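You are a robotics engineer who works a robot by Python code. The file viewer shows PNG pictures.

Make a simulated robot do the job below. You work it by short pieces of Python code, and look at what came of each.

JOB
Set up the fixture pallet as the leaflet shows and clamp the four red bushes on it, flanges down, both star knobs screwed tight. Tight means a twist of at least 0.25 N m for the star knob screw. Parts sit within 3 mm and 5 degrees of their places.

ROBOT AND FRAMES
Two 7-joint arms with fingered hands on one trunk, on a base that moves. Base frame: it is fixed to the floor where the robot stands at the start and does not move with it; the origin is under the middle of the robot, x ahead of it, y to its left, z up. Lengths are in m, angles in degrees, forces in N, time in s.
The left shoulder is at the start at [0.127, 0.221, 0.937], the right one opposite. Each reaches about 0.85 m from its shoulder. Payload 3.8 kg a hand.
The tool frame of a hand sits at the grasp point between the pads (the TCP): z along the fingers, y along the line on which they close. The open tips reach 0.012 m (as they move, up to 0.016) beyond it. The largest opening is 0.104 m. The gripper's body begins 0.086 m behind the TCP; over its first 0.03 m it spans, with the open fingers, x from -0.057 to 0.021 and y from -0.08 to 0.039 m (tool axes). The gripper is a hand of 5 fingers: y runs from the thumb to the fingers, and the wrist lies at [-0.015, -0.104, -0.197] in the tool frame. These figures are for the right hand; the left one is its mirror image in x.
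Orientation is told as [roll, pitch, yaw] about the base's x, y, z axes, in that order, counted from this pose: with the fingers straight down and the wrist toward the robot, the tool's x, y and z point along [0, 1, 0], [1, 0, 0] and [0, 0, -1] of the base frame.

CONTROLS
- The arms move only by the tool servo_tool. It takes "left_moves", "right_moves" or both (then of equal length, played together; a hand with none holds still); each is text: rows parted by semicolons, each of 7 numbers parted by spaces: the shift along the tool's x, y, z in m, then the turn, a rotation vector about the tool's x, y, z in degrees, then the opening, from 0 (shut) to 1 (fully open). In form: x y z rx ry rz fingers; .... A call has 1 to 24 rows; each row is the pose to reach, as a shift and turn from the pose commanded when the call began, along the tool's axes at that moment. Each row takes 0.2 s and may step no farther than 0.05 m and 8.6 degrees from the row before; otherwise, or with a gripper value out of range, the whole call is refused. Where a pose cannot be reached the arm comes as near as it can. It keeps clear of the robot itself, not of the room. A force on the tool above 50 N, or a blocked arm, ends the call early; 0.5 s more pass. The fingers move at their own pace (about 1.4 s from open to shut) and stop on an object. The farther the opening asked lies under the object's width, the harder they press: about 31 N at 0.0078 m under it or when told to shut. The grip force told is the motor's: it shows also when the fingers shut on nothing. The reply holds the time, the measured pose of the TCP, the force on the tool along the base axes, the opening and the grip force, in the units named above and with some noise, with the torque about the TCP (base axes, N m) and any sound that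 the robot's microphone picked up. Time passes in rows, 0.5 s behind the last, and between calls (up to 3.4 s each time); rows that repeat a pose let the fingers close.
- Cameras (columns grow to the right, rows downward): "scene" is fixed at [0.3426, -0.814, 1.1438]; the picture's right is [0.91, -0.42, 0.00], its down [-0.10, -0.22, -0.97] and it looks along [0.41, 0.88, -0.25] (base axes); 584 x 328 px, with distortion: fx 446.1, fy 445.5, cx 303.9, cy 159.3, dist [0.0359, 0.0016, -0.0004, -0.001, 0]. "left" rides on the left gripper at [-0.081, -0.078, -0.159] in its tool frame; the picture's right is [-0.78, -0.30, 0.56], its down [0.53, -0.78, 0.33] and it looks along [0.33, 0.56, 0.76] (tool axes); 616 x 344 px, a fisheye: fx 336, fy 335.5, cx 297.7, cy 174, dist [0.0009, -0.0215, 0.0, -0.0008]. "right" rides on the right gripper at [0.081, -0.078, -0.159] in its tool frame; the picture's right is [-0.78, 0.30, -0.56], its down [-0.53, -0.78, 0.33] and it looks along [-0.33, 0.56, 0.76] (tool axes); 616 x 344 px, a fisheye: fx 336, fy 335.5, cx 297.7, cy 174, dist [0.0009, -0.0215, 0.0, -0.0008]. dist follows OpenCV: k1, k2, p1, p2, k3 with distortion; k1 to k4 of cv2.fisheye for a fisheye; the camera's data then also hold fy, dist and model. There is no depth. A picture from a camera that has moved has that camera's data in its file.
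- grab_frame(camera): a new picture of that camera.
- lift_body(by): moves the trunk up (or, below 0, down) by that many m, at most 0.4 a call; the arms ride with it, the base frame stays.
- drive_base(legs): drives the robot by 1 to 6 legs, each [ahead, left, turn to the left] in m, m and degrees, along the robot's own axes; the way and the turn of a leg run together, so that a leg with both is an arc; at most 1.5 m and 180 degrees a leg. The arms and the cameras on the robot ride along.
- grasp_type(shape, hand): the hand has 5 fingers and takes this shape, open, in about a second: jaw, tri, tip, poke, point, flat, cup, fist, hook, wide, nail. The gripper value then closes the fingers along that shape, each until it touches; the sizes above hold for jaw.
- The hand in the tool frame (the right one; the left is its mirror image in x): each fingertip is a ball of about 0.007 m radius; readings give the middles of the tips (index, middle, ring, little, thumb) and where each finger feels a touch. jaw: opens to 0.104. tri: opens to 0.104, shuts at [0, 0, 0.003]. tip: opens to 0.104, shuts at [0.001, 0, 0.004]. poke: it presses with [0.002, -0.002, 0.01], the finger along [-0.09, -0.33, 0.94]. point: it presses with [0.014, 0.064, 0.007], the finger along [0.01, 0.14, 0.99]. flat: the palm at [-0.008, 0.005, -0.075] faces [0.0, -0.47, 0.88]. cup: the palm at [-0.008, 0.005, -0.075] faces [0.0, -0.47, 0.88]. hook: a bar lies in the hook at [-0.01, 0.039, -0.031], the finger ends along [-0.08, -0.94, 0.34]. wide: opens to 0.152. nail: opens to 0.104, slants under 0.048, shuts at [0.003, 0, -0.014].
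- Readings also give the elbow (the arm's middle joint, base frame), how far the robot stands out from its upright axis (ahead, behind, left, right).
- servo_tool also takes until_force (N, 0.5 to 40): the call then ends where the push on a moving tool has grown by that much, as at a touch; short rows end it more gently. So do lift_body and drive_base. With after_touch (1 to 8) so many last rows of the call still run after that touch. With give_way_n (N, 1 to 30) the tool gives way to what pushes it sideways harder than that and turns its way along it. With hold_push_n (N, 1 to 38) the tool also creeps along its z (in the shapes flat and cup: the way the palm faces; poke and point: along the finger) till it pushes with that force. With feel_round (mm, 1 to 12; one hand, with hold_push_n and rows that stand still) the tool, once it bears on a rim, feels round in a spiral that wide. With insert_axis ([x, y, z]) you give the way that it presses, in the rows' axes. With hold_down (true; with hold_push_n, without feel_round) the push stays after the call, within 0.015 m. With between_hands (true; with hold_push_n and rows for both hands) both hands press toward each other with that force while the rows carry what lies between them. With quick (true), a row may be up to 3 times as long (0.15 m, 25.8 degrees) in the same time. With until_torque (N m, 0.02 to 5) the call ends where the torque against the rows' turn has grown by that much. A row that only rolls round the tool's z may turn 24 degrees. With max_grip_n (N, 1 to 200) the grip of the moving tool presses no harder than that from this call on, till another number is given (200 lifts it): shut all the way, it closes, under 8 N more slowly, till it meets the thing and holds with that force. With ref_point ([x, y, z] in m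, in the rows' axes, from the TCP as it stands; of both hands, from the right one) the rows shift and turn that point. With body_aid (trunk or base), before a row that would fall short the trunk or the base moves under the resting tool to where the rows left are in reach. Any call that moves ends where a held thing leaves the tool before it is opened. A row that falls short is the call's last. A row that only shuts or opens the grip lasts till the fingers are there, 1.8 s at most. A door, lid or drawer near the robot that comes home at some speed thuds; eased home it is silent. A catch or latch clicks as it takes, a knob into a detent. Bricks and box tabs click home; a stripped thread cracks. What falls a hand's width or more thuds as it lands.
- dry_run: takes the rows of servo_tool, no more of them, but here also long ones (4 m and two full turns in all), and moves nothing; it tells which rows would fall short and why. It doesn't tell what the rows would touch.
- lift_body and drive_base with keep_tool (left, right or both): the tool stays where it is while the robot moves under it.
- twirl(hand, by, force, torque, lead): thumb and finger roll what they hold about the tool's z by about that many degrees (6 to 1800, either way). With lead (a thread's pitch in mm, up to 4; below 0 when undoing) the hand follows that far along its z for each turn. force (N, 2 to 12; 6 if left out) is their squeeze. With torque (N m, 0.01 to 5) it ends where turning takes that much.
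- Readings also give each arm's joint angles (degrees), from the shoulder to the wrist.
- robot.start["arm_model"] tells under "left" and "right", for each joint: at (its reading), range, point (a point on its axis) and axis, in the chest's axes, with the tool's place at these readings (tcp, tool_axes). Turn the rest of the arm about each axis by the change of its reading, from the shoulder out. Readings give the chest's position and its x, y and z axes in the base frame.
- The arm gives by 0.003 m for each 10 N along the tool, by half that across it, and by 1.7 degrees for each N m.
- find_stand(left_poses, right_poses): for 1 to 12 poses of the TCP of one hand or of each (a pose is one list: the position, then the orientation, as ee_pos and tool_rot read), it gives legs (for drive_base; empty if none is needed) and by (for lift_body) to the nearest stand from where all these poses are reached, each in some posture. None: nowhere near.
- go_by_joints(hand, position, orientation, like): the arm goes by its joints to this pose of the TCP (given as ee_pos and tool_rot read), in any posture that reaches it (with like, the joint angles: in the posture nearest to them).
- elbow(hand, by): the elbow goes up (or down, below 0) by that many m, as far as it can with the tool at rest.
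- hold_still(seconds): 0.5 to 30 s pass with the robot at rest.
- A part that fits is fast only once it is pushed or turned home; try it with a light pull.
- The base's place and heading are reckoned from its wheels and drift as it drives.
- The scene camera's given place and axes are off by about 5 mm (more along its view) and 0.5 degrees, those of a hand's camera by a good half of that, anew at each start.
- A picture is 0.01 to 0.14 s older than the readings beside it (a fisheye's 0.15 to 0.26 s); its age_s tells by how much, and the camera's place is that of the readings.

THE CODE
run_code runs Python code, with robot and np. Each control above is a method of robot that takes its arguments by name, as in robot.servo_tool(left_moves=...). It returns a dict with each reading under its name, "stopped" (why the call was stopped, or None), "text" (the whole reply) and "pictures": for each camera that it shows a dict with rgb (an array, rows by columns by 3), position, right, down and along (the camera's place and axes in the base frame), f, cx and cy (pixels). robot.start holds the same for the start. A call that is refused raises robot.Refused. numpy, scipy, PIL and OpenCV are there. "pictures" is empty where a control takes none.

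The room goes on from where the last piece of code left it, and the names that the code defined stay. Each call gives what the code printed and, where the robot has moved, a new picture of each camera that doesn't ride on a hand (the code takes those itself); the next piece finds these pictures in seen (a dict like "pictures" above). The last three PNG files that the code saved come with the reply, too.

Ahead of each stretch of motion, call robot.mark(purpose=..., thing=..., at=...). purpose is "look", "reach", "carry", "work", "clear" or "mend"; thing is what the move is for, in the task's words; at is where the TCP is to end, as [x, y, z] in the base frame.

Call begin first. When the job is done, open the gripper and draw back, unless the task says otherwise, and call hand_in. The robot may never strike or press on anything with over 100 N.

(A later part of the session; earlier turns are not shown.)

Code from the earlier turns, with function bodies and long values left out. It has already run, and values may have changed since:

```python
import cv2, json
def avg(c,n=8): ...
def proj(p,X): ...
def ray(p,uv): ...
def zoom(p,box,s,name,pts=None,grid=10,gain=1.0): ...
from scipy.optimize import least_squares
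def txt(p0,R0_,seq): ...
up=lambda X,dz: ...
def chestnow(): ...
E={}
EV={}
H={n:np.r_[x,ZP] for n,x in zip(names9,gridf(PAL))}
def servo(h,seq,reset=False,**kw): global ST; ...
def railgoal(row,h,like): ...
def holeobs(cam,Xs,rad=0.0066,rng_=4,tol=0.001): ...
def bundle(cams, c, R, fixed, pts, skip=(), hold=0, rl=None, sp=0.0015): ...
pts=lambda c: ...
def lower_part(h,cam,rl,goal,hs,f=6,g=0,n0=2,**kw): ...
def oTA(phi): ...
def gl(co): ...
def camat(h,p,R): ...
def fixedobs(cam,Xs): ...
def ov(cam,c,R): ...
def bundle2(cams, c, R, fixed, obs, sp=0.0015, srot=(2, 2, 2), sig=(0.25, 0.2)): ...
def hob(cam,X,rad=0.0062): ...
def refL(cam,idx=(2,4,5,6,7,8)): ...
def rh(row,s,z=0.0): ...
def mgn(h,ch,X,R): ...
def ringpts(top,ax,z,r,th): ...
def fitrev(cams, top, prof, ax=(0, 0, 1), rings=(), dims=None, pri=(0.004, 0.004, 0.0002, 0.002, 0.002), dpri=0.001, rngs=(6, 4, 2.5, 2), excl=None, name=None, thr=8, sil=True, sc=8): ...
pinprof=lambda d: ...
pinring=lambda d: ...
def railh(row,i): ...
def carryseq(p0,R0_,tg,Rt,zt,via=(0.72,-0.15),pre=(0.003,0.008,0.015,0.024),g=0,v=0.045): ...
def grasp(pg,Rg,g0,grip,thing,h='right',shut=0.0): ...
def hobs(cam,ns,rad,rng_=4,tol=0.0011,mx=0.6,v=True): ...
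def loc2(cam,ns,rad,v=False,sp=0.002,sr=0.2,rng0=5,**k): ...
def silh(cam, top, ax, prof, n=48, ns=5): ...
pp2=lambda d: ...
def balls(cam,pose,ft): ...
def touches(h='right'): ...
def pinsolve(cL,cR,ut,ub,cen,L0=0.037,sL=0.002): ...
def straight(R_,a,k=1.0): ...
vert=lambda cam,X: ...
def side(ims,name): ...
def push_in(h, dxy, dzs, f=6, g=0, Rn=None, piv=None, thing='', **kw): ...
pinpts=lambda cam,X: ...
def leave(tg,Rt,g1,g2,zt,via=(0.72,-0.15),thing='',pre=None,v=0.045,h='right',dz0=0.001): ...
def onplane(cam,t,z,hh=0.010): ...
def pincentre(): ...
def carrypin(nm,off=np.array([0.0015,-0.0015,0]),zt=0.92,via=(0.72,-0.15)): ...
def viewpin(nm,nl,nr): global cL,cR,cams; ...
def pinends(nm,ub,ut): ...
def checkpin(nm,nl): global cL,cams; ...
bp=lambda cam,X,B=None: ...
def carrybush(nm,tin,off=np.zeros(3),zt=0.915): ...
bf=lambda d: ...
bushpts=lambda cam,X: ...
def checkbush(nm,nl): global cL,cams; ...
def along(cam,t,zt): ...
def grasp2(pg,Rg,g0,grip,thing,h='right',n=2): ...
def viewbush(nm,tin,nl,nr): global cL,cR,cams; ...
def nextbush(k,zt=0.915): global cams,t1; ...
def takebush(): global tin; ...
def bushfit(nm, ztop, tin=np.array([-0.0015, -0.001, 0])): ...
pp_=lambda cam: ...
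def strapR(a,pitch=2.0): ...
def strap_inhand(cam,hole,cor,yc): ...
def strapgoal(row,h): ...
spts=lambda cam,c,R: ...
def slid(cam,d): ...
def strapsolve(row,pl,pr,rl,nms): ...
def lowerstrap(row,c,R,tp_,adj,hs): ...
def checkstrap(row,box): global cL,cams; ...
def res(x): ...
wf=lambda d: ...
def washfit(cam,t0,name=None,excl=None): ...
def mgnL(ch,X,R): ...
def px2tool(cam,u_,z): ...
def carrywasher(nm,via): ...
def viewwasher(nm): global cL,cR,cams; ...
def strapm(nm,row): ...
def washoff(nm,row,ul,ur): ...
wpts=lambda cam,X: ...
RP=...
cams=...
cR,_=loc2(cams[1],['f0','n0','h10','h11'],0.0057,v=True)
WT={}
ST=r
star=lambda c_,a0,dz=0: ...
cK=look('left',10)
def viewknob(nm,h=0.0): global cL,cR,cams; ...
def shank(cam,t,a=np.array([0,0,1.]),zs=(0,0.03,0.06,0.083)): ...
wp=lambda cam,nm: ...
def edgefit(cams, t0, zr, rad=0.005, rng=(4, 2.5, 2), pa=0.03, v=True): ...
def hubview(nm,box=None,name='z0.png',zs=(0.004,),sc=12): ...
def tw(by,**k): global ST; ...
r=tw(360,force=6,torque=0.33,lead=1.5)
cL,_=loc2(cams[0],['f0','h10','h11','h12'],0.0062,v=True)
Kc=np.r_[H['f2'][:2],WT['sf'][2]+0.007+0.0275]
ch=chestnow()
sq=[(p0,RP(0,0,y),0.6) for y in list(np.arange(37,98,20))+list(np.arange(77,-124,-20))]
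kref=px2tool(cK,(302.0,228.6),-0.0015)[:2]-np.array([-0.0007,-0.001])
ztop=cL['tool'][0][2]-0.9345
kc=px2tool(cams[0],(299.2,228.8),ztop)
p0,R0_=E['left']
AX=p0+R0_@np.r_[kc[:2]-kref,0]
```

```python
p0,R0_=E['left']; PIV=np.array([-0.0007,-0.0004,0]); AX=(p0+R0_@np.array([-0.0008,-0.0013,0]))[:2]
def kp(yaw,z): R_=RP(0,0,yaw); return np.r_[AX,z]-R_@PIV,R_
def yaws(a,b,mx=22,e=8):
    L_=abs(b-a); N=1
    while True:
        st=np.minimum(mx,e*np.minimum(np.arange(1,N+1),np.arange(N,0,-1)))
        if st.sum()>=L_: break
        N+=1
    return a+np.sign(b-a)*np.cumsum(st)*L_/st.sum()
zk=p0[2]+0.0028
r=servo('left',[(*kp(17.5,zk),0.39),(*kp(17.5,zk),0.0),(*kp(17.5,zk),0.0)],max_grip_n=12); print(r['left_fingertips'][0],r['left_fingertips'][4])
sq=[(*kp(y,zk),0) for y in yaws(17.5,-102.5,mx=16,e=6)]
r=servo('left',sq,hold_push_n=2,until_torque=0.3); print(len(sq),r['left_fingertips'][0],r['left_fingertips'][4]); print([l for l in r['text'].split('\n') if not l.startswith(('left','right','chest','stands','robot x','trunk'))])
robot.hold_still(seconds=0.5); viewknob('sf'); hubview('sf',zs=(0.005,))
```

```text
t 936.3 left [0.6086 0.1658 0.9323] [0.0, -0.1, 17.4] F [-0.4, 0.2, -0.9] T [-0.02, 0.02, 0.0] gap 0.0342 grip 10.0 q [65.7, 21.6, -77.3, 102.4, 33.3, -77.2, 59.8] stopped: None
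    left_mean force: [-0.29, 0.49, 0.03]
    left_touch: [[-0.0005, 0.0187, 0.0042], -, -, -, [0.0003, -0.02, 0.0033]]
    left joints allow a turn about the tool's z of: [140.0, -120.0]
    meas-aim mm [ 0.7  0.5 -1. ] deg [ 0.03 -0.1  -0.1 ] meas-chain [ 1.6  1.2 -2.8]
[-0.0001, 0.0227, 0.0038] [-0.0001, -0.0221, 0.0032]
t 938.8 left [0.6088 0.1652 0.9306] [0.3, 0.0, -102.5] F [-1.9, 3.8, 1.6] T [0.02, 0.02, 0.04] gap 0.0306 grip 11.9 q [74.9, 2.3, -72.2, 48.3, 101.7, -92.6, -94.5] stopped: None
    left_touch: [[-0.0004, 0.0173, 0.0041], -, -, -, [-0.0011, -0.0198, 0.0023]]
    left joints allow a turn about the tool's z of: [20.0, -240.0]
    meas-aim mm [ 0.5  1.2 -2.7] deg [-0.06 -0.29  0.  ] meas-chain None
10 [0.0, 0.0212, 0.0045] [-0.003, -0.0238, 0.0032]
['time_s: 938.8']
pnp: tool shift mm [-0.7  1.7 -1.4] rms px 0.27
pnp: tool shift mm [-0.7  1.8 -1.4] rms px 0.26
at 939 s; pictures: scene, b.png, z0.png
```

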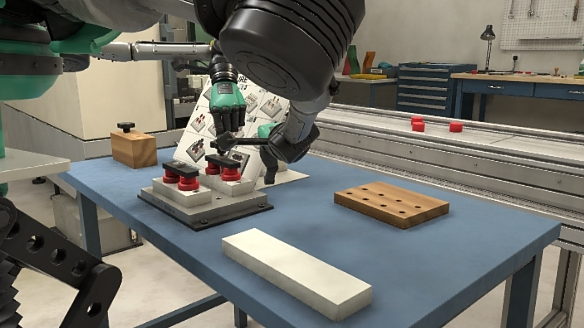

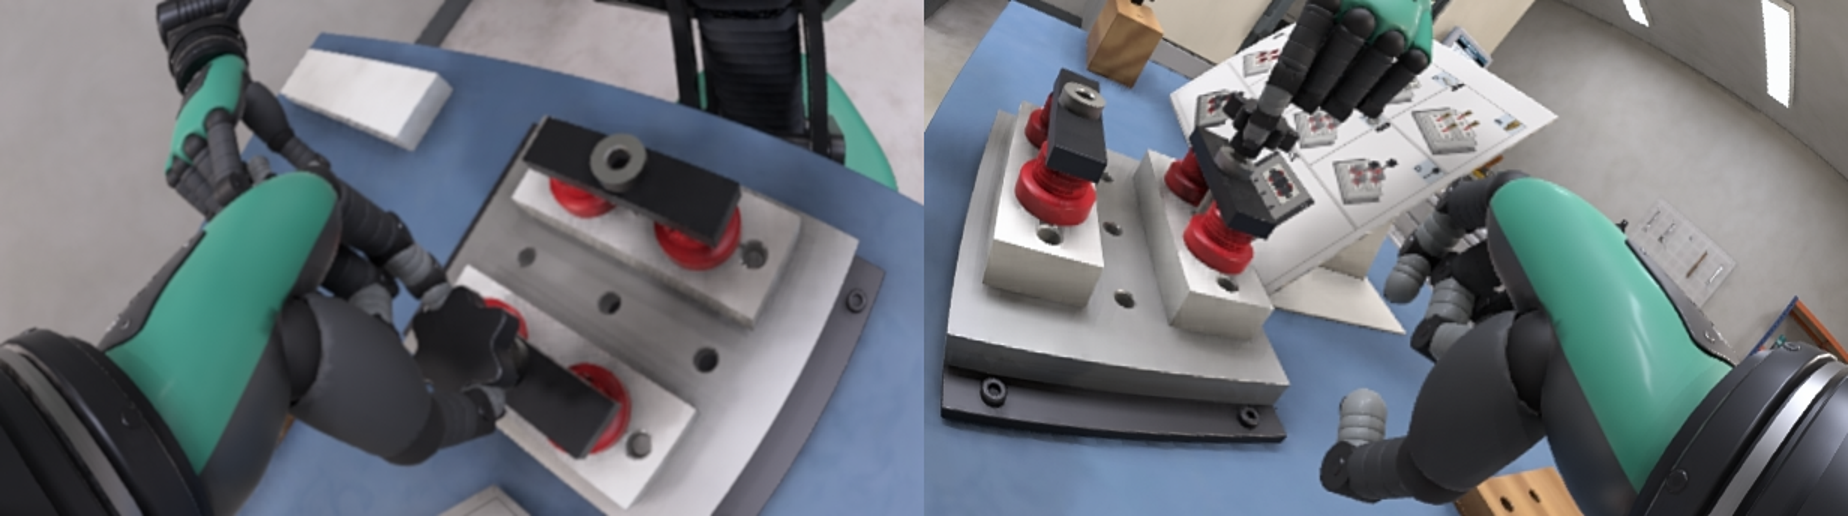

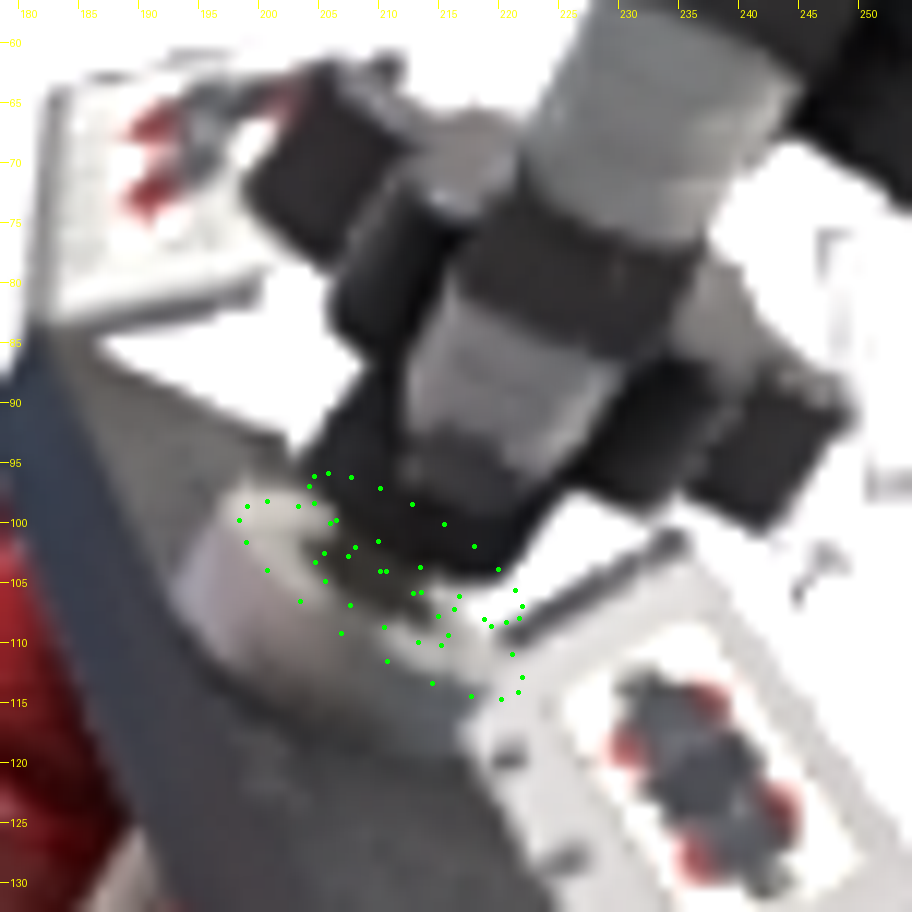

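```python
REF=[cams[1]['rgb'].copy()]
def offy(yaw): return np.array([np.interp(yaw,OFF[:,0],OFF[:,k]) for k in (1,2)])
OFF=np.array([[-102.5,-0.0005,0.0012],[17.5,0,0],[77.5,0,0]])
def kp(yaw,z): R_=RP(0,0,yaw); return np.r_[AX+offy(yaw),z]-R_@PIV,R_
def brief(r): print('   ',r['left_fingertips'][0],r['left_fingertips'][4],[l for l in r['text'].split('\n') if not l.startswith(('left','right','chest','stands','robot x','trunk','time_s'))])
def regrip(y0,y1,z,grip=12,go_=0.57):
    p0,R0_=E['left']; ys=yaws(y0,y1,mx=23,e=9); n=len(ys)
    sq=[(p0,R0_,go_)]+[(*kp(y,p0[2]+(z-p0[2])*min(1,(i+1)/4)),go_) for i,y in enumerate(ys)]+[(*kp(y1,z),0.0)]*2
    r=servo('left',sq,max_grip_n=grip); brief(r); return r
zk=0.9328
r=regrip(-102.5,77.5,zk)
if r['stopped'] is None and r['left_finger_gap']<0.038:
    r=servo('left',[(*kp(y,zk),0) for y in yaws(77.5,-102.5,mx=20,e=7)],hold_push_n=2,until_torque=0.3); brief(r)
robot.hold_still(seconds=0.5); viewknob('sf'); hubview('sf',zs=(0.005,)); REF.append(cams[1]['rgb'].copy())
```

```text
t 945.0 left [0.6063 0.1648 0.9312] [0.4, 0.0, 77.7] F [1.6, 1.0, 0.4] T [-0.04, -0.01, 0.02] gap 0.0372 grip 10.1 q [62.5, -0.2, -73.1, 83.0, 20.4, -115.0, 105.6] stopped: None
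    left_mean force: [1.09, 0.0, 0.03]
    left_touch: [[-0.0002, 0.021, 0.0043], -, -, -, [0.0002, -0.0184, 0.0016]]
    left joints allow a turn about the tool's z of: [200.0, -70.0]
    meas-aim mm [-0.8 -0.3 -1.6] deg [0.09 0.39 0.2 ] meas-chain [-0.8 -0.3 -1.6]
    [-0.0008, 0.0252, 0.0036] [-0.0012, -0.022, 0.002] []
t 947.7 left [0.608  0.1649 0.9314] [0.2, -0.1, -102.2] F [3.2, 4.1, 2.3] T [0.1, -0.07, 0.06] gap 0.0324 grip 12.2 q [74.2, 2.6, -70.8, 48.9, 100.7, -93.0, -93.9] stopped: None
    left_touch: [[-0.0002, 0.0179, 0.0027], -, -, -, [-0.0015, -0.0202, 0.0031]]
    left joints allow a turn about the tool's z of: [20.0, -240.0]
    meas-aim mm [ 0.2 -0.3 -1.4] deg [-0.14 -0.17  0.3 ] meas-chain None
    [0.0001, 0.0218, 0.0026] [-0.0001, -0.0244, 0.0026] []
pnp: tool shift mm [-0.7  2.1 -1.7] rms px 0.24
pnp: tool shift mm [-0.8  2.3 -1.8] rms px 0.26
at 948 s; pictures: scene, b.png, z0.png
```

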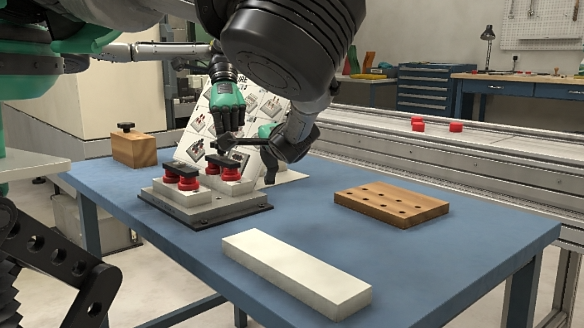

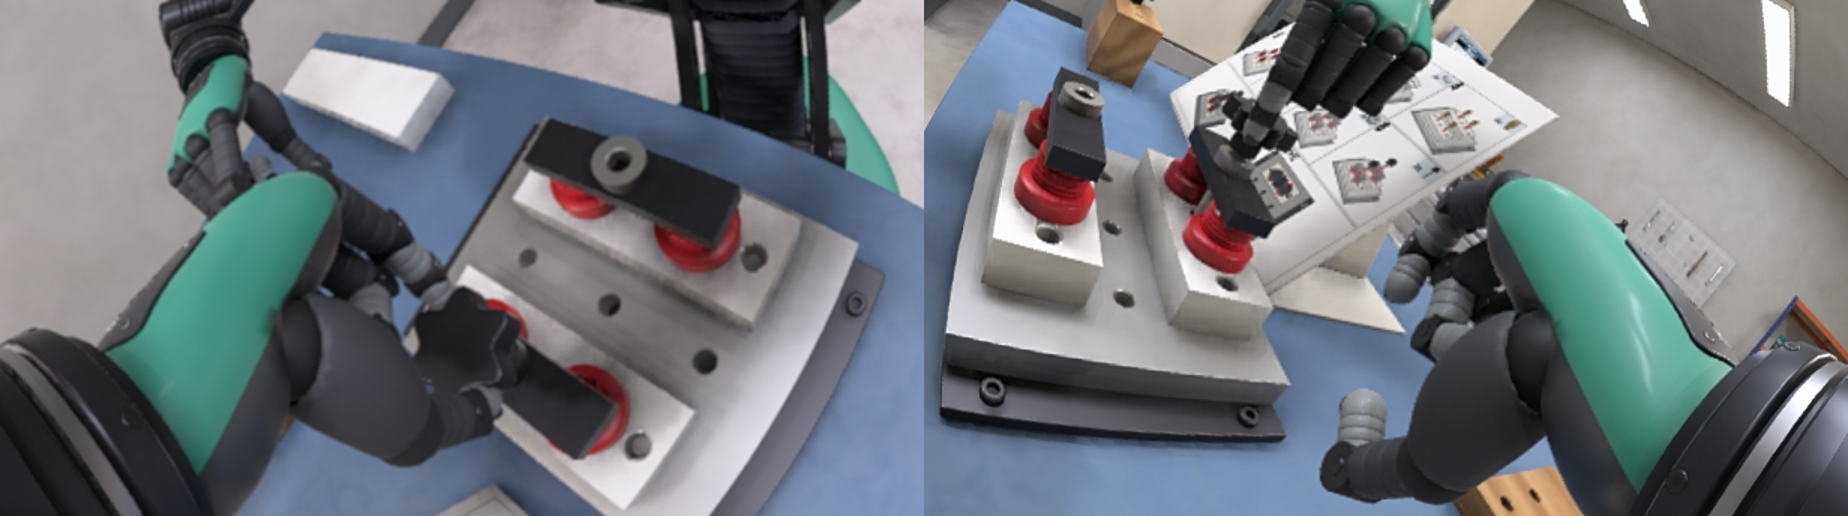

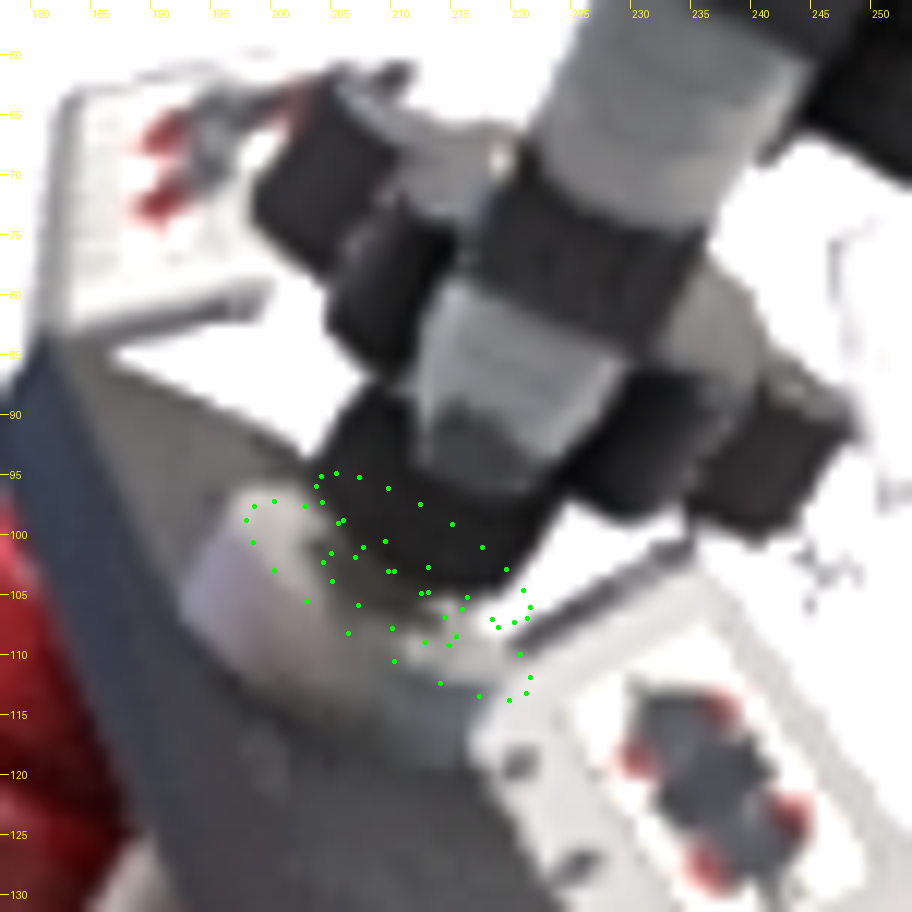

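```python
def shift(A_,B_,box):
    x0,y0,x1,y1=box; g=lambda I:cv2.GaussianBlur(I.astype(np.float32).mean(2),(0,0),0.7)
    a_,b_=g(A_),g(B_); yy,xx=np.mgrid[y0:y1,x0:x1].astype(np.float32); ref=a_[y0:y1,x0:x1].ravel()
    from scipy.ndimage import map_coordinates as mc
    f=lambda d:(mc(b_,[yy.ravel()+d[1],xx.ravel()+d[0]],order=3)*d[2]+d[3]-ref)
    return least_squares(f,[0,0,1,0],loss='soft_l1',f_scale=10).x[:2]
for nm,b in [('bg',(226,110,246,130)),('bg2',(180,58,196,80)),('rlobe',(238,88,250,99)),('llobe',(197,68,208,80)),('hub',(217,98,226,106))]: print(nm,shift(REF[0],REF[1],b).round(2))
print('1 mm down =',(proj(cR,up(WT['sf'],0.024))-proj(cR,up(WT['sf'],0.025))).round(2)); print(ST['left_elbow'])
```

```text
bg [-0.02 -0.26]
bg2 [ 0. -0.]
rlobe [-0.44 -0.03]
llobe [-0.45 -0.01]
hub [ 0.01 -0.98]
1 mm down = [[-0.61  0.89]]
[0.3136, 0.2766, 1.1424]
at 948 s; pictures: none, as the robot has not moved
```

```python
AX=np.array([0.6080,0.1665]); PIV=np.array([-0.0005,-0.0005,0]); OFF=np.array([[-102.5,0,0],[77.5,0,0.]])
FREE=[]
def back(y0,y1,z,go_=0.57):
    p0,R0_=E['left']; ys=yaws(y0,y1,mx=23,e=9)
    sq=[(p0,R0_,go_)]+[(*kp(y,p0[2]+(z-p0[2])*min(1,(i+1)/4)),go_) for i,y in enumerate(ys)]
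    return servo('left',sq)
def shut(y,z,grip=12): r=servo('left',[(*kp(y,z),0.0)]*2,max_grip_n=grip); brief(r); return r
def stroke(y0,y1,z,tq=0.3,push=2,mx=20,e=7):
    r=servo('left',[(*kp(y,z),0) for y in yaws(y0,y1,mx=mx,e=e)],hold_push_n=push,until_torque=tq); brief(r)
    if r['stopped'] is None: p_,R_=kp(y1,z); E['left']=(np.r_[p_[:2],E['left'][0][2]],R_); EV['left']=0.3
    return r
zk=0.9325
for k in range(2):
    back(-102.5,77.5,zk); FREE.append(avg('right',8)['rgb'].copy())
    r=shut(77.5,zk)
    if r['left_finger_gap']>0.039: break
    r=stroke(77.5,-102.5,zk); zk-=0.0005
    if r['stopped']: break
robot.hold_still(seconds=0.5); viewknob('sf'); hubview('sf',zs=(0.005,)); REF.append(cams[1]['rgb'].copy())
for nm,b in [('bg',(226,110,246,130)),('bg2',(180,58,196,80)),('rlobe',(238,88,250,99)),('llobe',(197,68,208,80))]: print(nm,shift(REF[1],REF[2],b).round(2),shift(FREE[0],FREE[-1],b).round(2))
side([zoom(dict(cR,rgb=f_),(185,55,260,125),10,'z1.png',grid=5,gain=1.6) for f_ in FREE],'z1.png')
```

```text
t 952.7 left [0.6068 0.1673 0.9331] [0.0, -0.2, 77.5] F [0.2, -0.3, 0.4] T [0.04, 0.01, 0.01] gap 0.0588 grip 0.0 q [61.6, 0.3, -72.3, 83.7, 19.0, -114.9, 104.8] stopped: None
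    left joints allow a turn about the tool's z of: [200.0, -70.0]
    meas-aim mm [-0.8  0.2  0.6] deg [ 0.2  -0.04  0.  ] meas-chain [-0.8  0.2  0.6]
t 954.6 left [0.6067 0.1672 0.933 ] [0.2, 0.0, 77.2] F [2.7, -0.6, 0.3] T [0.0, 0.0, -0.02] gap 0.0359 grip 12.3 q [61.7, 0.1, -72.3, 83.4, 19.1, -114.8, 104.5] stopped: None
    left_touch: [[0.0004, 0.0185, 0.0025], -, -, -, [0.0009, -0.0209, 0.0013]]
    left joints allow a turn about the tool's z of: [200.0, -70.0]
    meas-aim mm [-0.9  0.1  0.5] deg [ 0.04  0.2  -0.3 ] meas-chain [-1.1  0.2  0.7]
    [-0.0008, 0.022, 0.0033] [-0.0023, -0.0236, 0.0023] []
t 957.3 left [0.6086 0.1653 0.9322] [-0.5, 0.0, -102.7] F [2.0, 0.2, -0.2] T [0.06, -0.01, 0.0] gap 0.0338 grip 12.1 q [74.2, 2.0, -70.5, 48.1, 100.0, -94.0, -94.2] stopped: None
    left_touch: [[-0.0001, 0.0172, 0.0032], -, -, -, [0.0008, -0.021, 0.0015]]
    left joints allow a turn about the tool's z of: [20.0, -250.0]
    meas-aim mm [ 0.2 -0.6 -0.3] deg [ 0.11  0.49 -0.2 ] meas-chain None
    [0.0, 0.021, 0.0033] [0.0001, -0.0243, 0.002] []
t 960.9 left [0.6067 0.168  0.9302] [0.1, -0.1, 77.4] F [0.7, 0.3, -0.4] T [0.0, -0.02, -0.01] gap 0.059 grip 0.0 q [60.3, -0.2, -71.0, 83.7, 16.9, -115.1, 103.5] stopped: None
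    left joints allow a turn about the tool's z of: [200.0, -70.0]
    meas-aim mm [-0.9  0.9 -1.8] deg [ 0.12  0.08 -0.1 ] meas-chain [-0.9  0.9 -1.8]
t 961.7 left [0.6067 0.1683 0.9307] [0.2, -0.2, 77.2] F [-0.2, -0.3, -1.3] T [-0.01, 0.02, -0.03] gap 0.0457 grip 0.0 q [60.4, -0.3, -71.0, 83.5, 17.0, -115.2, 103.2] stopped: None
    left_touch: [[0.005, 0.023, 0.0045], -, -, -, -]
    left joints allow a turn about the tool's z of: [200.0, -70.0]
    meas-aim mm [-0.9  1.2 -1.3] deg [ 0.24  0.15 -0.3 ] meas-chain [-1.3  1.6 -2.1]
    [-0.0001, 0.0288, 0.005] [-0.0003, -0.0312, 0.0025] []
pnp: tool shift mm [-0.9  3.4 -2.9] rms px 0.35
pnp: tool shift mm [-0.9  3.3 -2.8] rms px 0.36
bg [-0.02  0.05] [ 0.02 -0.02]
bg2 [0. 0.] [0.   0.03]
rlobe [0.03 0.39] [-0.2   0.48]
llobe [-0.09  0.89] [-0.2   0.26]
at 962 s; pictures: scene, b.png, z0.png, z1.png
```

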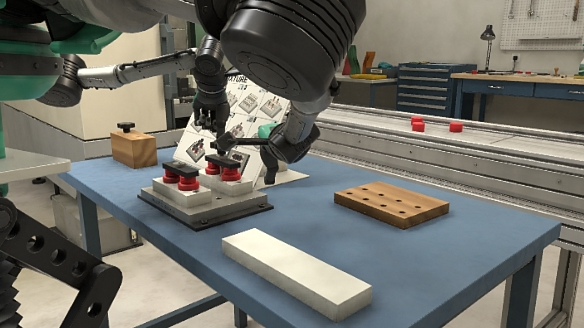

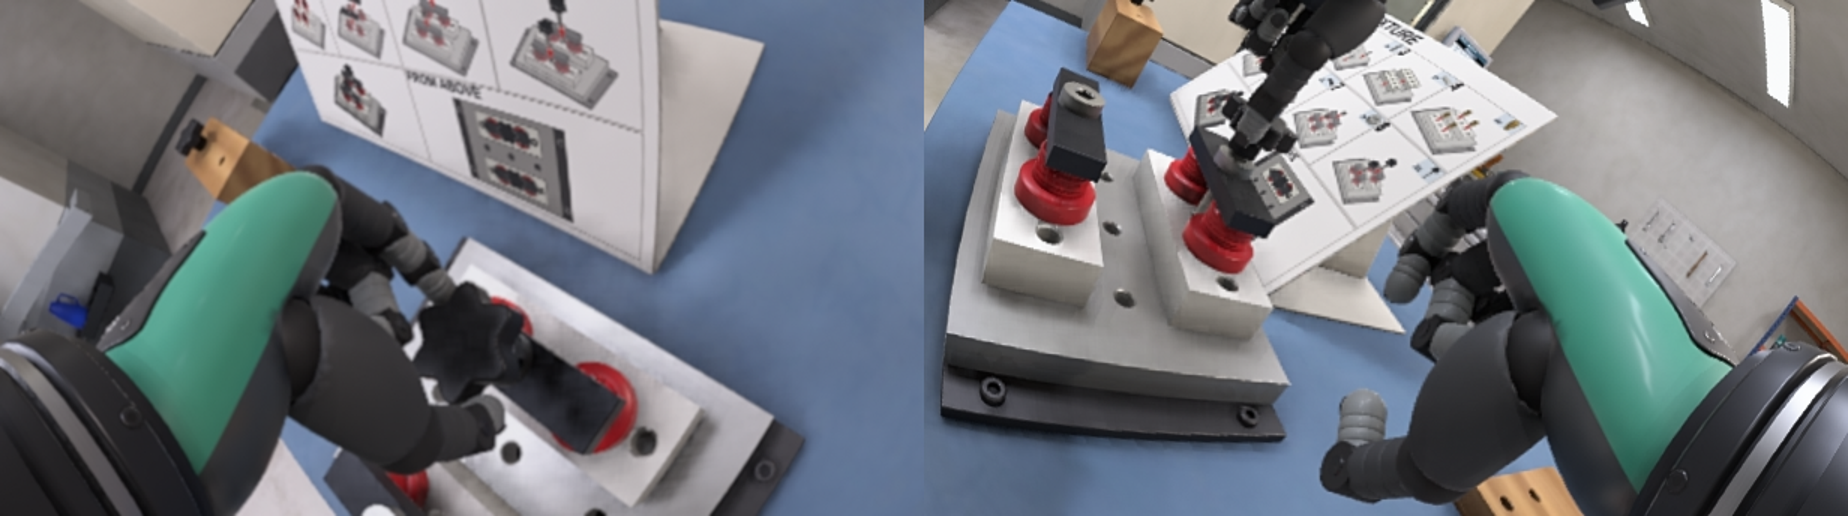

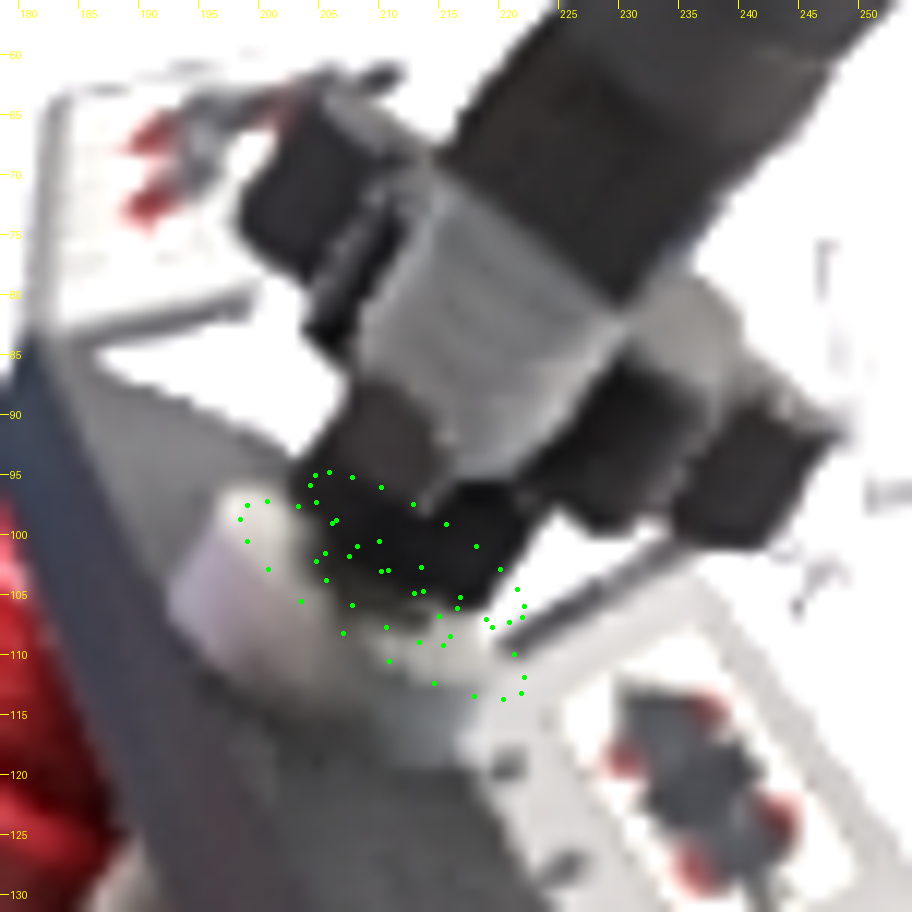

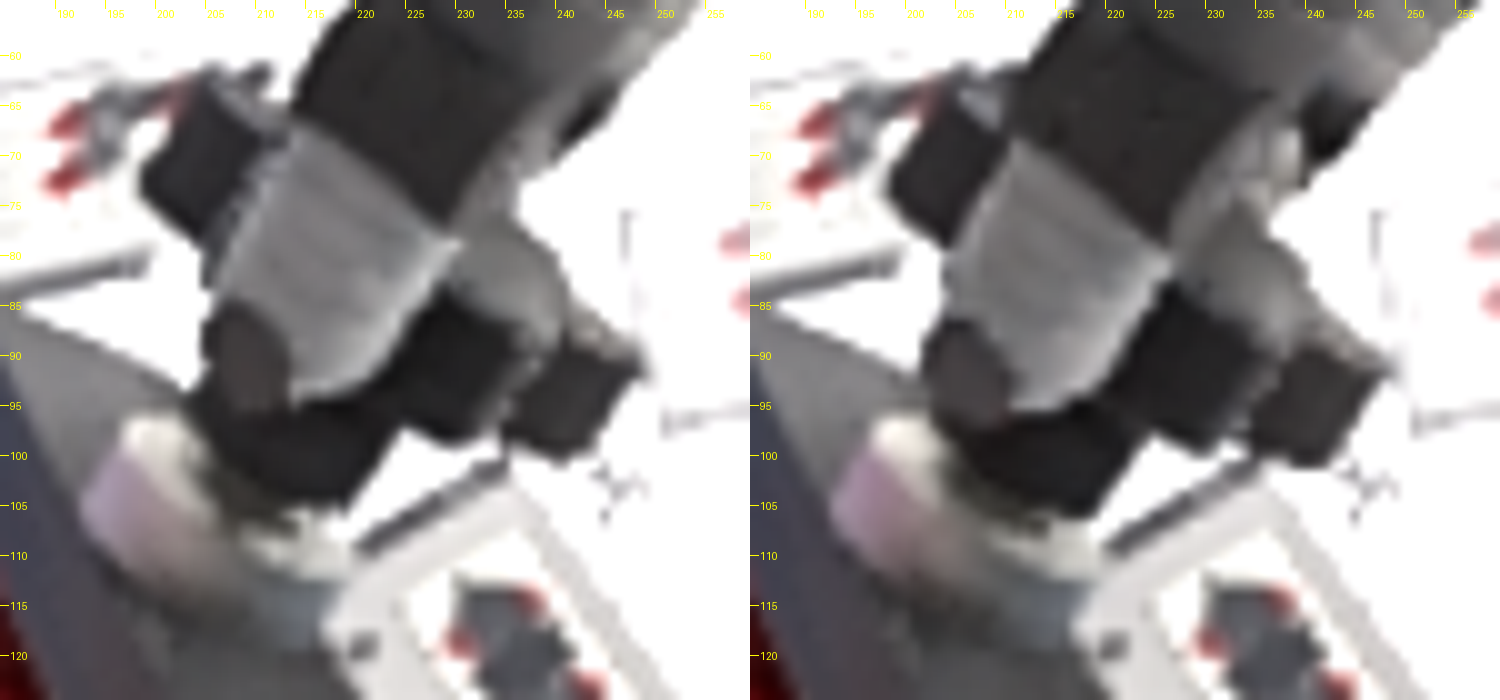

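```python
def zat(cam,u_,X):
    d_=ray(cam,np.array(u_,float))[0]; C=cam['position']; s_=np.linalg.norm((X-C)[:2])/np.linalg.norm(d_[:2]); return (C+s_*d_)[2]
print('gap mm',(zat(cR,(218.7,106.3),H['f2'])-zat(cR,(221.0,113.0),H['f2']))*1000,(zat(cR,(218.7,106.3),H['f2'])-WT['sf'][2])*1000)
def shut(grip=12):
    r=servo('left',[(*E['left'],0.0)],max_grip_n=grip); brief(r); return r
r=robot.hold_still(seconds=0.5) if False else None
zk=0.9318
r=stroke(77.5,-102.5,E['left'][0][2]); 
for k in range(2):
    if r['stopped']: break
    zk-=0.00075
    back(-102.5,77.5,zk); FREE.append(avg('right',8)['rgb'].copy())
    r=shut()
    if r['left_finger_gap']>0.039: break
    r=stroke(77.5,-102.5,E['left'][0][2])
viewknob('sf'); hubview('sf',zs=(0.003,)); REF.append(cams[1]['rgb'].copy())
for i in range(1,len(FREE)): print([shift(FREE[0],FREE[i],b).round(2) for b in [(226,110,246,130),(238,88,250,99),(197,68,208,80)]])
```

```text
gap mm 4.158962516917497 3.432239951074001
t 964.9 left [0.6067 0.1665 0.9316] [-0.2, -0.1, -102.7] F [2.6, -0.9, 1.7] T [0.02, -0.01, 0.05] gap 0.0349 grip 9.0 q [74.0, 2.2, -69.9, 48.4, 99.6, -94.1, -94.3] stopped: None
    left_touch: [[-0.0008, 0.0183, 0.003], -, -, -, [0.0016, -0.0201, 0.0017]]
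    left joints allow a turn about the tool's z of: [20.0, -250.0]
    meas-aim mm [-1.7  0.6 -0.3] deg [-0.05  0.22 -0.2 ] meas-chain None
    [0.0001, 0.0222, 0.0031] [0.0011, -0.0244, 0.0023] []
t 968.6 left [0.6067 0.1691 0.9308] [-0.3, 0.2, 77.5] F [0.2, -0.1, 0.0] T [0.01, -0.02, 0.01] gap 0.0604 grip 0.1 q [59.6, -0.2, -70.3, 83.5, 16.3, -114.8, 103.1] stopped: None
    left joints allow a turn about the tool's z of: [200.0, 0.0]
    meas-aim mm [-0.9  2.  -0.2] deg [-0.26 -0.25  0.  ] meas-chain [-0.9  2.  -0.2]
t 970.1 left [0.6083 0.1669 0.9298] [-0.2, 0.2, 77.3] F [1.2, 0.2, 0.1] T [0.03, 0.03, -0.02] gap 0.0357 grip 9.3 q [59.7, -0.3, -70.4, 83.3, 16.3, -114.7, 102.9] stopped: None
    left_mean force: [0.37, -0.19, -0.01]
    left_touch: [[0.0022, 0.0189, 0.0037], -, -, -, [-0.0004, -0.0222, 0.0031]]
    left joints allow a turn about the tool's z of: [200.0, 0.0]
    meas-aim mm [ 1.1 -1.  -1.1] deg [-0.13 -0.05 -0.2 ] meas-chain [ 0.7 -0.2 -1.2]
    [-0.0008, 0.0233, 0.004] [-0.0009, -0.0249, 0.003] []
t 972.8 left [0.6087 0.1657 0.9292] [0.0, 0.1, -102.4] F [2.0, -1.0, 2.7] T [0.03, -0.03, 0.01] gap 0.0316 grip 11.7 q [73.3, 2.2, -69.4, 48.6, 98.7, -93.8, -94.2] stopped: None
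    left_touch: [[0.0, 0.018, 0.0046], -, -, -, [0.0009, -0.02, 0.0034]]
    left joints allow a turn about the tool's z of: [20.0, -240.0]
    meas-aim mm [ 0.3 -0.2 -1.4] deg [ 0.1  -0.02  0.1 ] meas-chain None
    [-0.0005, 0.0222, 0.0043] [0.001, -0.0245, 0.0026] []
t 976.5 left [0.6065 0.1672 0.9291] [0.0, 0.0, 77.3] F [-0.6, -0.3, -0.5] T [-0.02, 0.03, 0.01] gap 0.0592 grip 0.2 q [59.4, -0.5, -70.2, 83.2, 15.7, -114.8, 102.8] stopped: None
    left joints allow a turn about the tool's z of: [200.0, 0.0]
    meas-aim mm [-1.1  0.1 -1.2] deg [ 0.   0.  -0.2] meas-chain [-1.1  0.1 -1.2]
t 978.2 left [0.6069 0.1667 0.9294] [0.3, -0.1, 77.3] F [2.8, -0.9, 0.6] T [0.05, 0.0, -0.02] gap 0.0343 grip 11.4 q [59.5, -0.7, -70.3, 82.9, 15.8, -115.0, 102.6] stopped: None
    left_mean force: [1.2, 0.15, -0.03]
    left_touch: [[0.0009, 0.017, 0.0038], -, -, -, [-0.0005, -0.0213, 0.0034]]
    left joints allow a turn about the tool's z of: [200.0, 0.0]
    meas-aim mm [-0.2 -0.4 -0.4] deg [ 0.16  0.27 -0.12] meas-chain [-0.7 -0.4 -0.9]
    [-0.0008, 0.022, 0.0039] [-0.0017, -0.0235, 0.0029] []
t 980.9 left [0.6086 0.166  0.9286] [-0.3, -0.1, -102.3] F [2.1, -2.1, 0.9] T [0.01, 0.0, 0.04] gap 0.0321 grip 10.6 q [73.2, 2.0, -69.0, 48.2, 98.5, -94.0, -94.2] stopped: None
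    left_touch: [[-0.0002, 0.0167, 0.0042], -, -, -, [0.0007, -0.021, 0.0028]]
    left joints allow a turn about the tool's z of: [20.0, -240.0]
    meas-aim mm [ 0.2  0.1 -1.1] deg [-0.03  0.31  0.2 ] meas-chain None
    [-0.0004, 0.0216, 0.0039] [0.0007, -0.0238, 0.0021] []
pnp: tool shift mm [-1.2  2.3 -1.9] rms px 0.27
pnp: tool shift mm [-1.3  2.2 -1.8] rms px 0.28
[array([ 0.02, -0.02]), array([-0.2 ,  0.48]), array([-0.2 ,  0.26])]
[array([0., 0.]), array([-0.01,  0.67]), array([-0.56,  0.99])]
[array([-0.02,  0.02]), array([-0.65,  1.56]), array([-0.88,  1.36])]
at 981 s; pictures: scene, b.png, z0.png
```

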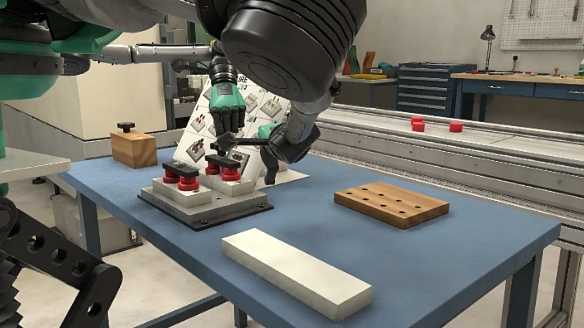

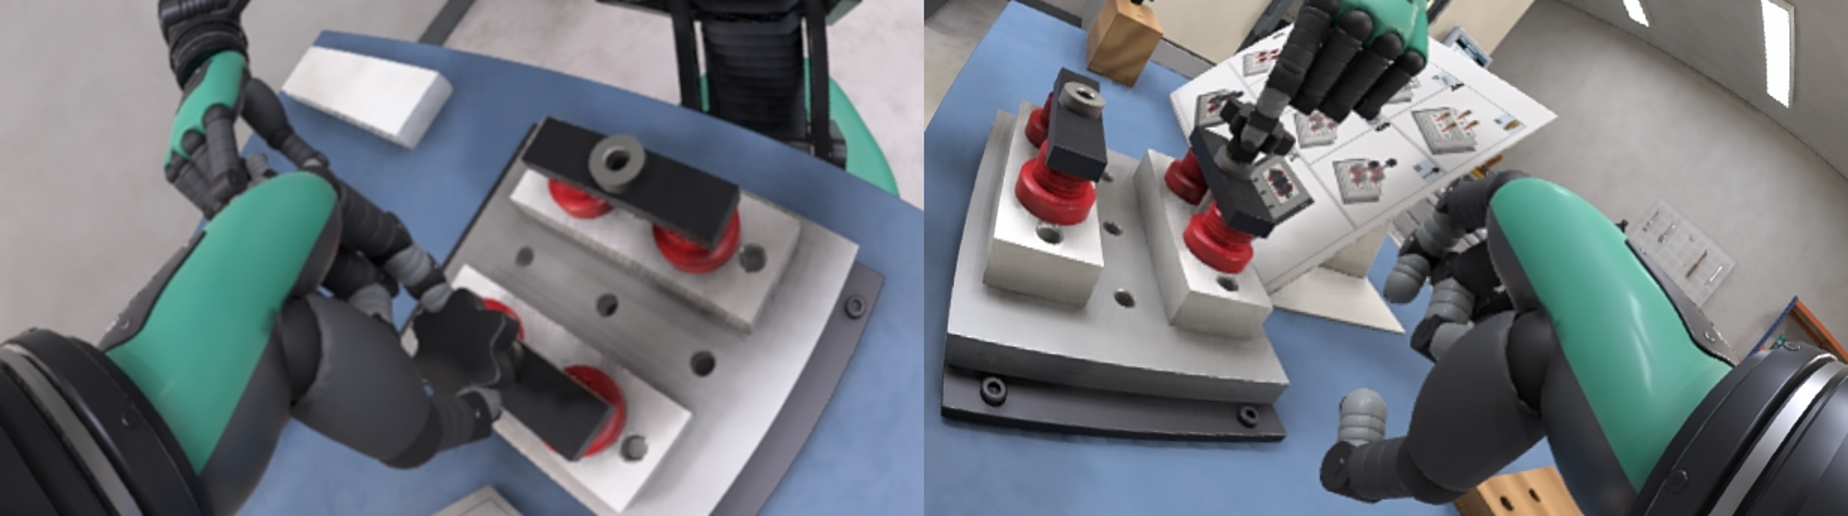

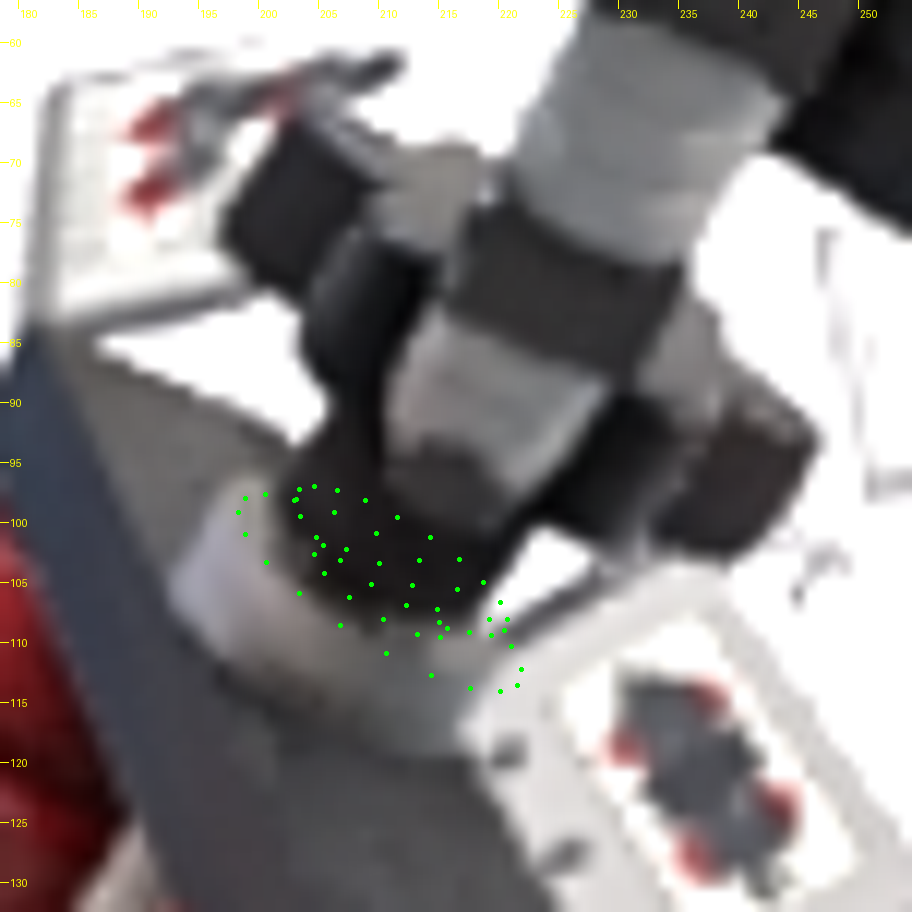

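```python
for k in range(4):
    zk-=0.0006
    back(-102.5,77.5,zk); FREE.append(avg('right',8)['rgb'].copy())
    r=shut(14)
    if r['left_finger_gap']>0.039: break
    r=stroke(77.5,-102.5,E['left'][0][2],tq=0.16,mx=15,e=6)
    if r['stopped']: break
r=robot.hold_still(seconds=0.5); print(r['left_force'],r['left_ft_torque'],r['left_tool_rot'],r['left_fingertips'][0],r['left_fingertips'][4])
viewknob('sf'); hubview('sf',zs=(0.0,)); REF.append(cams[1]['rgb'].copy())
for i in range(1,len(FREE)): print([shift(FREE[0],FREE[i],b).round(2) for b in [(226,110,246,130),(238,88,250,99),(197,68,208,80)]])
```

```text
t 984.6 left [0.6058 0.169  0.9299] [-0.2, -0.2, 77.6] F [-0.7, -0.8, 0.3] T [-0.01, 0.03, 0.02] gap 0.06 grip 0.1 q [59.2, -0.3, -70.0, 83.6, 15.3, -115.0, 102.7] stopped: None
    left joints allow a turn about the tool's z of: [200.0, 0.0]
    meas-aim mm [-1.8  1.9  0.2] deg [ 0.15 -0.24  0.1 ] meas-chain [-1.8  1.9  0.2]
t 986.3 left [0.6073 0.1694 0.9305] [0.0, -0.3, 77.5] F [4.4, 0.4, -0.6] T [0.04, 0.01, 0.0] gap 0.0351 grip 14.0 q [59.3, -0.4, -70.1, 83.3, 15.2, -115.0, 102.6] stopped: None
    left_mean force: [0.89, 0.07, -0.13]
    left_touch: [[-0.0001, 0.0165, 0.0035], -, -, -, [-0.0003, -0.0225, 0.0018]]
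    left joints allow a turn about the tool's z of: [200.0, 0.0]
    meas-aim mm [0.1 1.8 0.8] deg [ 0.25 -0.01 -0.02] meas-chain [-0.3  2.3  0.8]
    [-0.0014, 0.0199, 0.0026] [-0.0026, -0.0257, 0.0022] []
t 989.5 left [0.6074 0.1653 0.9285] [0.0, -0.2, -102.4] F [1.0, -2.8, 2.5] T [-0.03, -0.01, 0.01] gap 0.0328 grip 14.0 q [72.9, 1.9, -68.4, 48.2, 98.1, -94.1, -94.4] stopped: None
    left_touch: [[-0.0006, 0.0174, 0.0042], -, -, -, [-0.0015, -0.0208, 0.0022]]
    left joints allow a turn about the tool's z of: [20.0, -180.0]
    meas-aim mm [-1.  -0.6 -1.4] deg [-0.2   0.04  0.1 ] meas-chain None
    [-0.0001, 0.0205, 0.0036] [0.0, -0.0232, 0.0021] []
t 993.2 left [0.6068 0.1677 0.9284] [-0.3, -0.3, 77.6] F [-0.3, 0.2, -0.6] T [0.04, 0.03, -0.05] gap 0.0594 grip 0.0 q [58.2, -0.7, -69.3, 83.3, 13.7, -114.8, 101.9] stopped: None
    left joints allow a turn about the tool's z of: [200.0, 0.0]
    meas-aim mm [-0.8  0.6 -0.7] deg [ 0.23 -0.36  0.1 ] meas-chain [-0.8  0.6 -0.7]
t 994.9 left [0.607  0.1672 0.9279] [-0.1, -0.4, 77.2] F [2.1, -0.4, -0.7] T [0.02, 0.02, -0.03] gap 0.0363 grip 7.0 q [58.2, -0.8, -69.3, 83.2, 13.7, -114.8, 101.8] stopped: None
    left_mean force: [0.72, -0.22, 0.08]
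    left_touch: [[0.0007, 0.018, 0.003], -, -, -, [-0.0001, -0.0231, 0.0015]]
    left joints allow a turn about the tool's z of: [200.0, 0.0]
    meas-aim mm [-0.3 -0.2 -0.9] deg [ 0.27 -0.03 -0.34] meas-chain [-0.6  0.1 -1.2]
    [-0.0012, 0.0225, 0.003] [-0.0013, -0.0265, 0.0029] []
t 998.2 left [0.6076 0.1647 0.9271] [-0.2, -0.2, -102.5] F [1.8, -1.8, 3.8] T [0.04, -0.01, 0.02] gap 0.0324 grip 12.1 q [72.6, 1.4, -67.8, 47.4, 97.2, -94.6, -94.8] stopped: None
    left_touch: [[0.0003, 0.0165, 0.0041], -, -, -, [-0.0002, -0.0212, 0.0034]]
    left joints allow a turn about the tool's z of: [20.0, -180.0]
    meas-aim mm [-0.8 -1.2 -1.4] deg [-0.15  0.24 -0.  ] meas-chain None
    [0.0009, 0.0209, 0.0034] [0.0, -0.024, 0.0023] []
t 1002.3 left [0.6081 0.1682 0.9278] [0.3, 0.1, 77.8] F [-0.6, 0.2, 0.4] T [0.01, 0.01, 0.0] gap 0.0599 grip 0.0 q [57.4, -1.3, -68.2, 82.8, 12.7, -115.2, 101.0] stopped: None
    left joints allow a turn about the tool's z of: [200.0, 0.0]
    meas-aim mm [ 0.5  1.1 -0.7] deg [-0.03  0.31  0.3 ] meas-chain [ 0.5  1.1 -0.7]
t 1003.8 left [0.6066 0.1684 0.928 ] [0.3, 0.1, 77.5] F [1.4, 0.2, -0.2] T [0.0, 0.0, 0.02] gap 0.0372 grip 7.9 q [57.5, -1.4, -68.2, 82.5, 12.7, -115.0, 100.7] stopped: None
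    left_mean force: [0.04, -0.06, -0.11]
    left_touch: [[0.0005, 0.0181, 0.0036], -, -, -, [0.0, -0.0234, 0.0024]]
    left joints allow a turn about the tool's z of: [200.0, 0.0]
    meas-aim mm [-1.2  0.8 -0.2] deg [-0.02  0.18 -0.13] meas-chain [-1.   1.3 -0.5]
    [-0.0005, 0.021, 0.003] [-0.0008, -0.0267, 0.0031] []
t 1006.8 left [0.6079 0.1653 0.9269] [0.5, -0.3, -68.4] F [-0.7, -2.3, 1.7] T [0.0, 0.04, 0.12] gap 0.0293 grip 14.3 q [65.6, 15.9, -65.9, 73.1, 90.2, -74.0, -57.2] stopped: stopped in row 13 (left hand): the torque grew by the amount asked; the commanded pose is now the measured one
    left_touch: [[-0.0002, 0.0178, 0.0042], -, -, -, [0.0011, -0.0195, 0.003]]
    left joints allow a turn about the tool's z of: [60.0, -210.0]
    stopped in row 13 (left hand): the torque grew by the amount asked; the commanded pose is now the measured one
    meas-aim mm [-0.5 -0.6 -1.2] deg [-0.26 -0.53 34.1 ] meas-chain None
    [-0.0008, 0.0216, 0.0037] [0.001, -0.0226, 0.0039] ['stopped in row 13 (left hand): the torque grew by the amount asked; the commanded pose is now the measured one']
[0.3, -2.2, 1.6] [-0.09, 0.0, 0.08] [0.3, -0.3, -68.3] [-0.0008, 0.0216, 0.0037] [0.0003, -0.024, 0.0033]
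pnp: tool shift mm [-0.3  1.  -1.6] rms px 0.37
pnp: tool shift mm [-0.4  0.8 -1.4] rms px 0.36
[array([ 0.02, -0.02]), array([-0.2 ,  0.48]), array([-0.2 ,  0.26])]
[array([0., 0.]), array([-0.01,  0.67]), array([-0.56,  0.99])]
[array([-0.02,  0.02]), array([-0.65,  1.56]), array([-0.88,  1.36])]
[array([-0.06, -0.12]), array([-0.41,  1.27]), array([-1.31,  2.26])]
[array([0.03, 0.  ]), array([-0.86,  2.81]), array([-1.71,  3.19])]
[array([ 0.06, -0.05]), array([ 0., -0.]), array([-0.14,  0.11])]
at 1007 s; pictures: scene, b.png, z0.png
```

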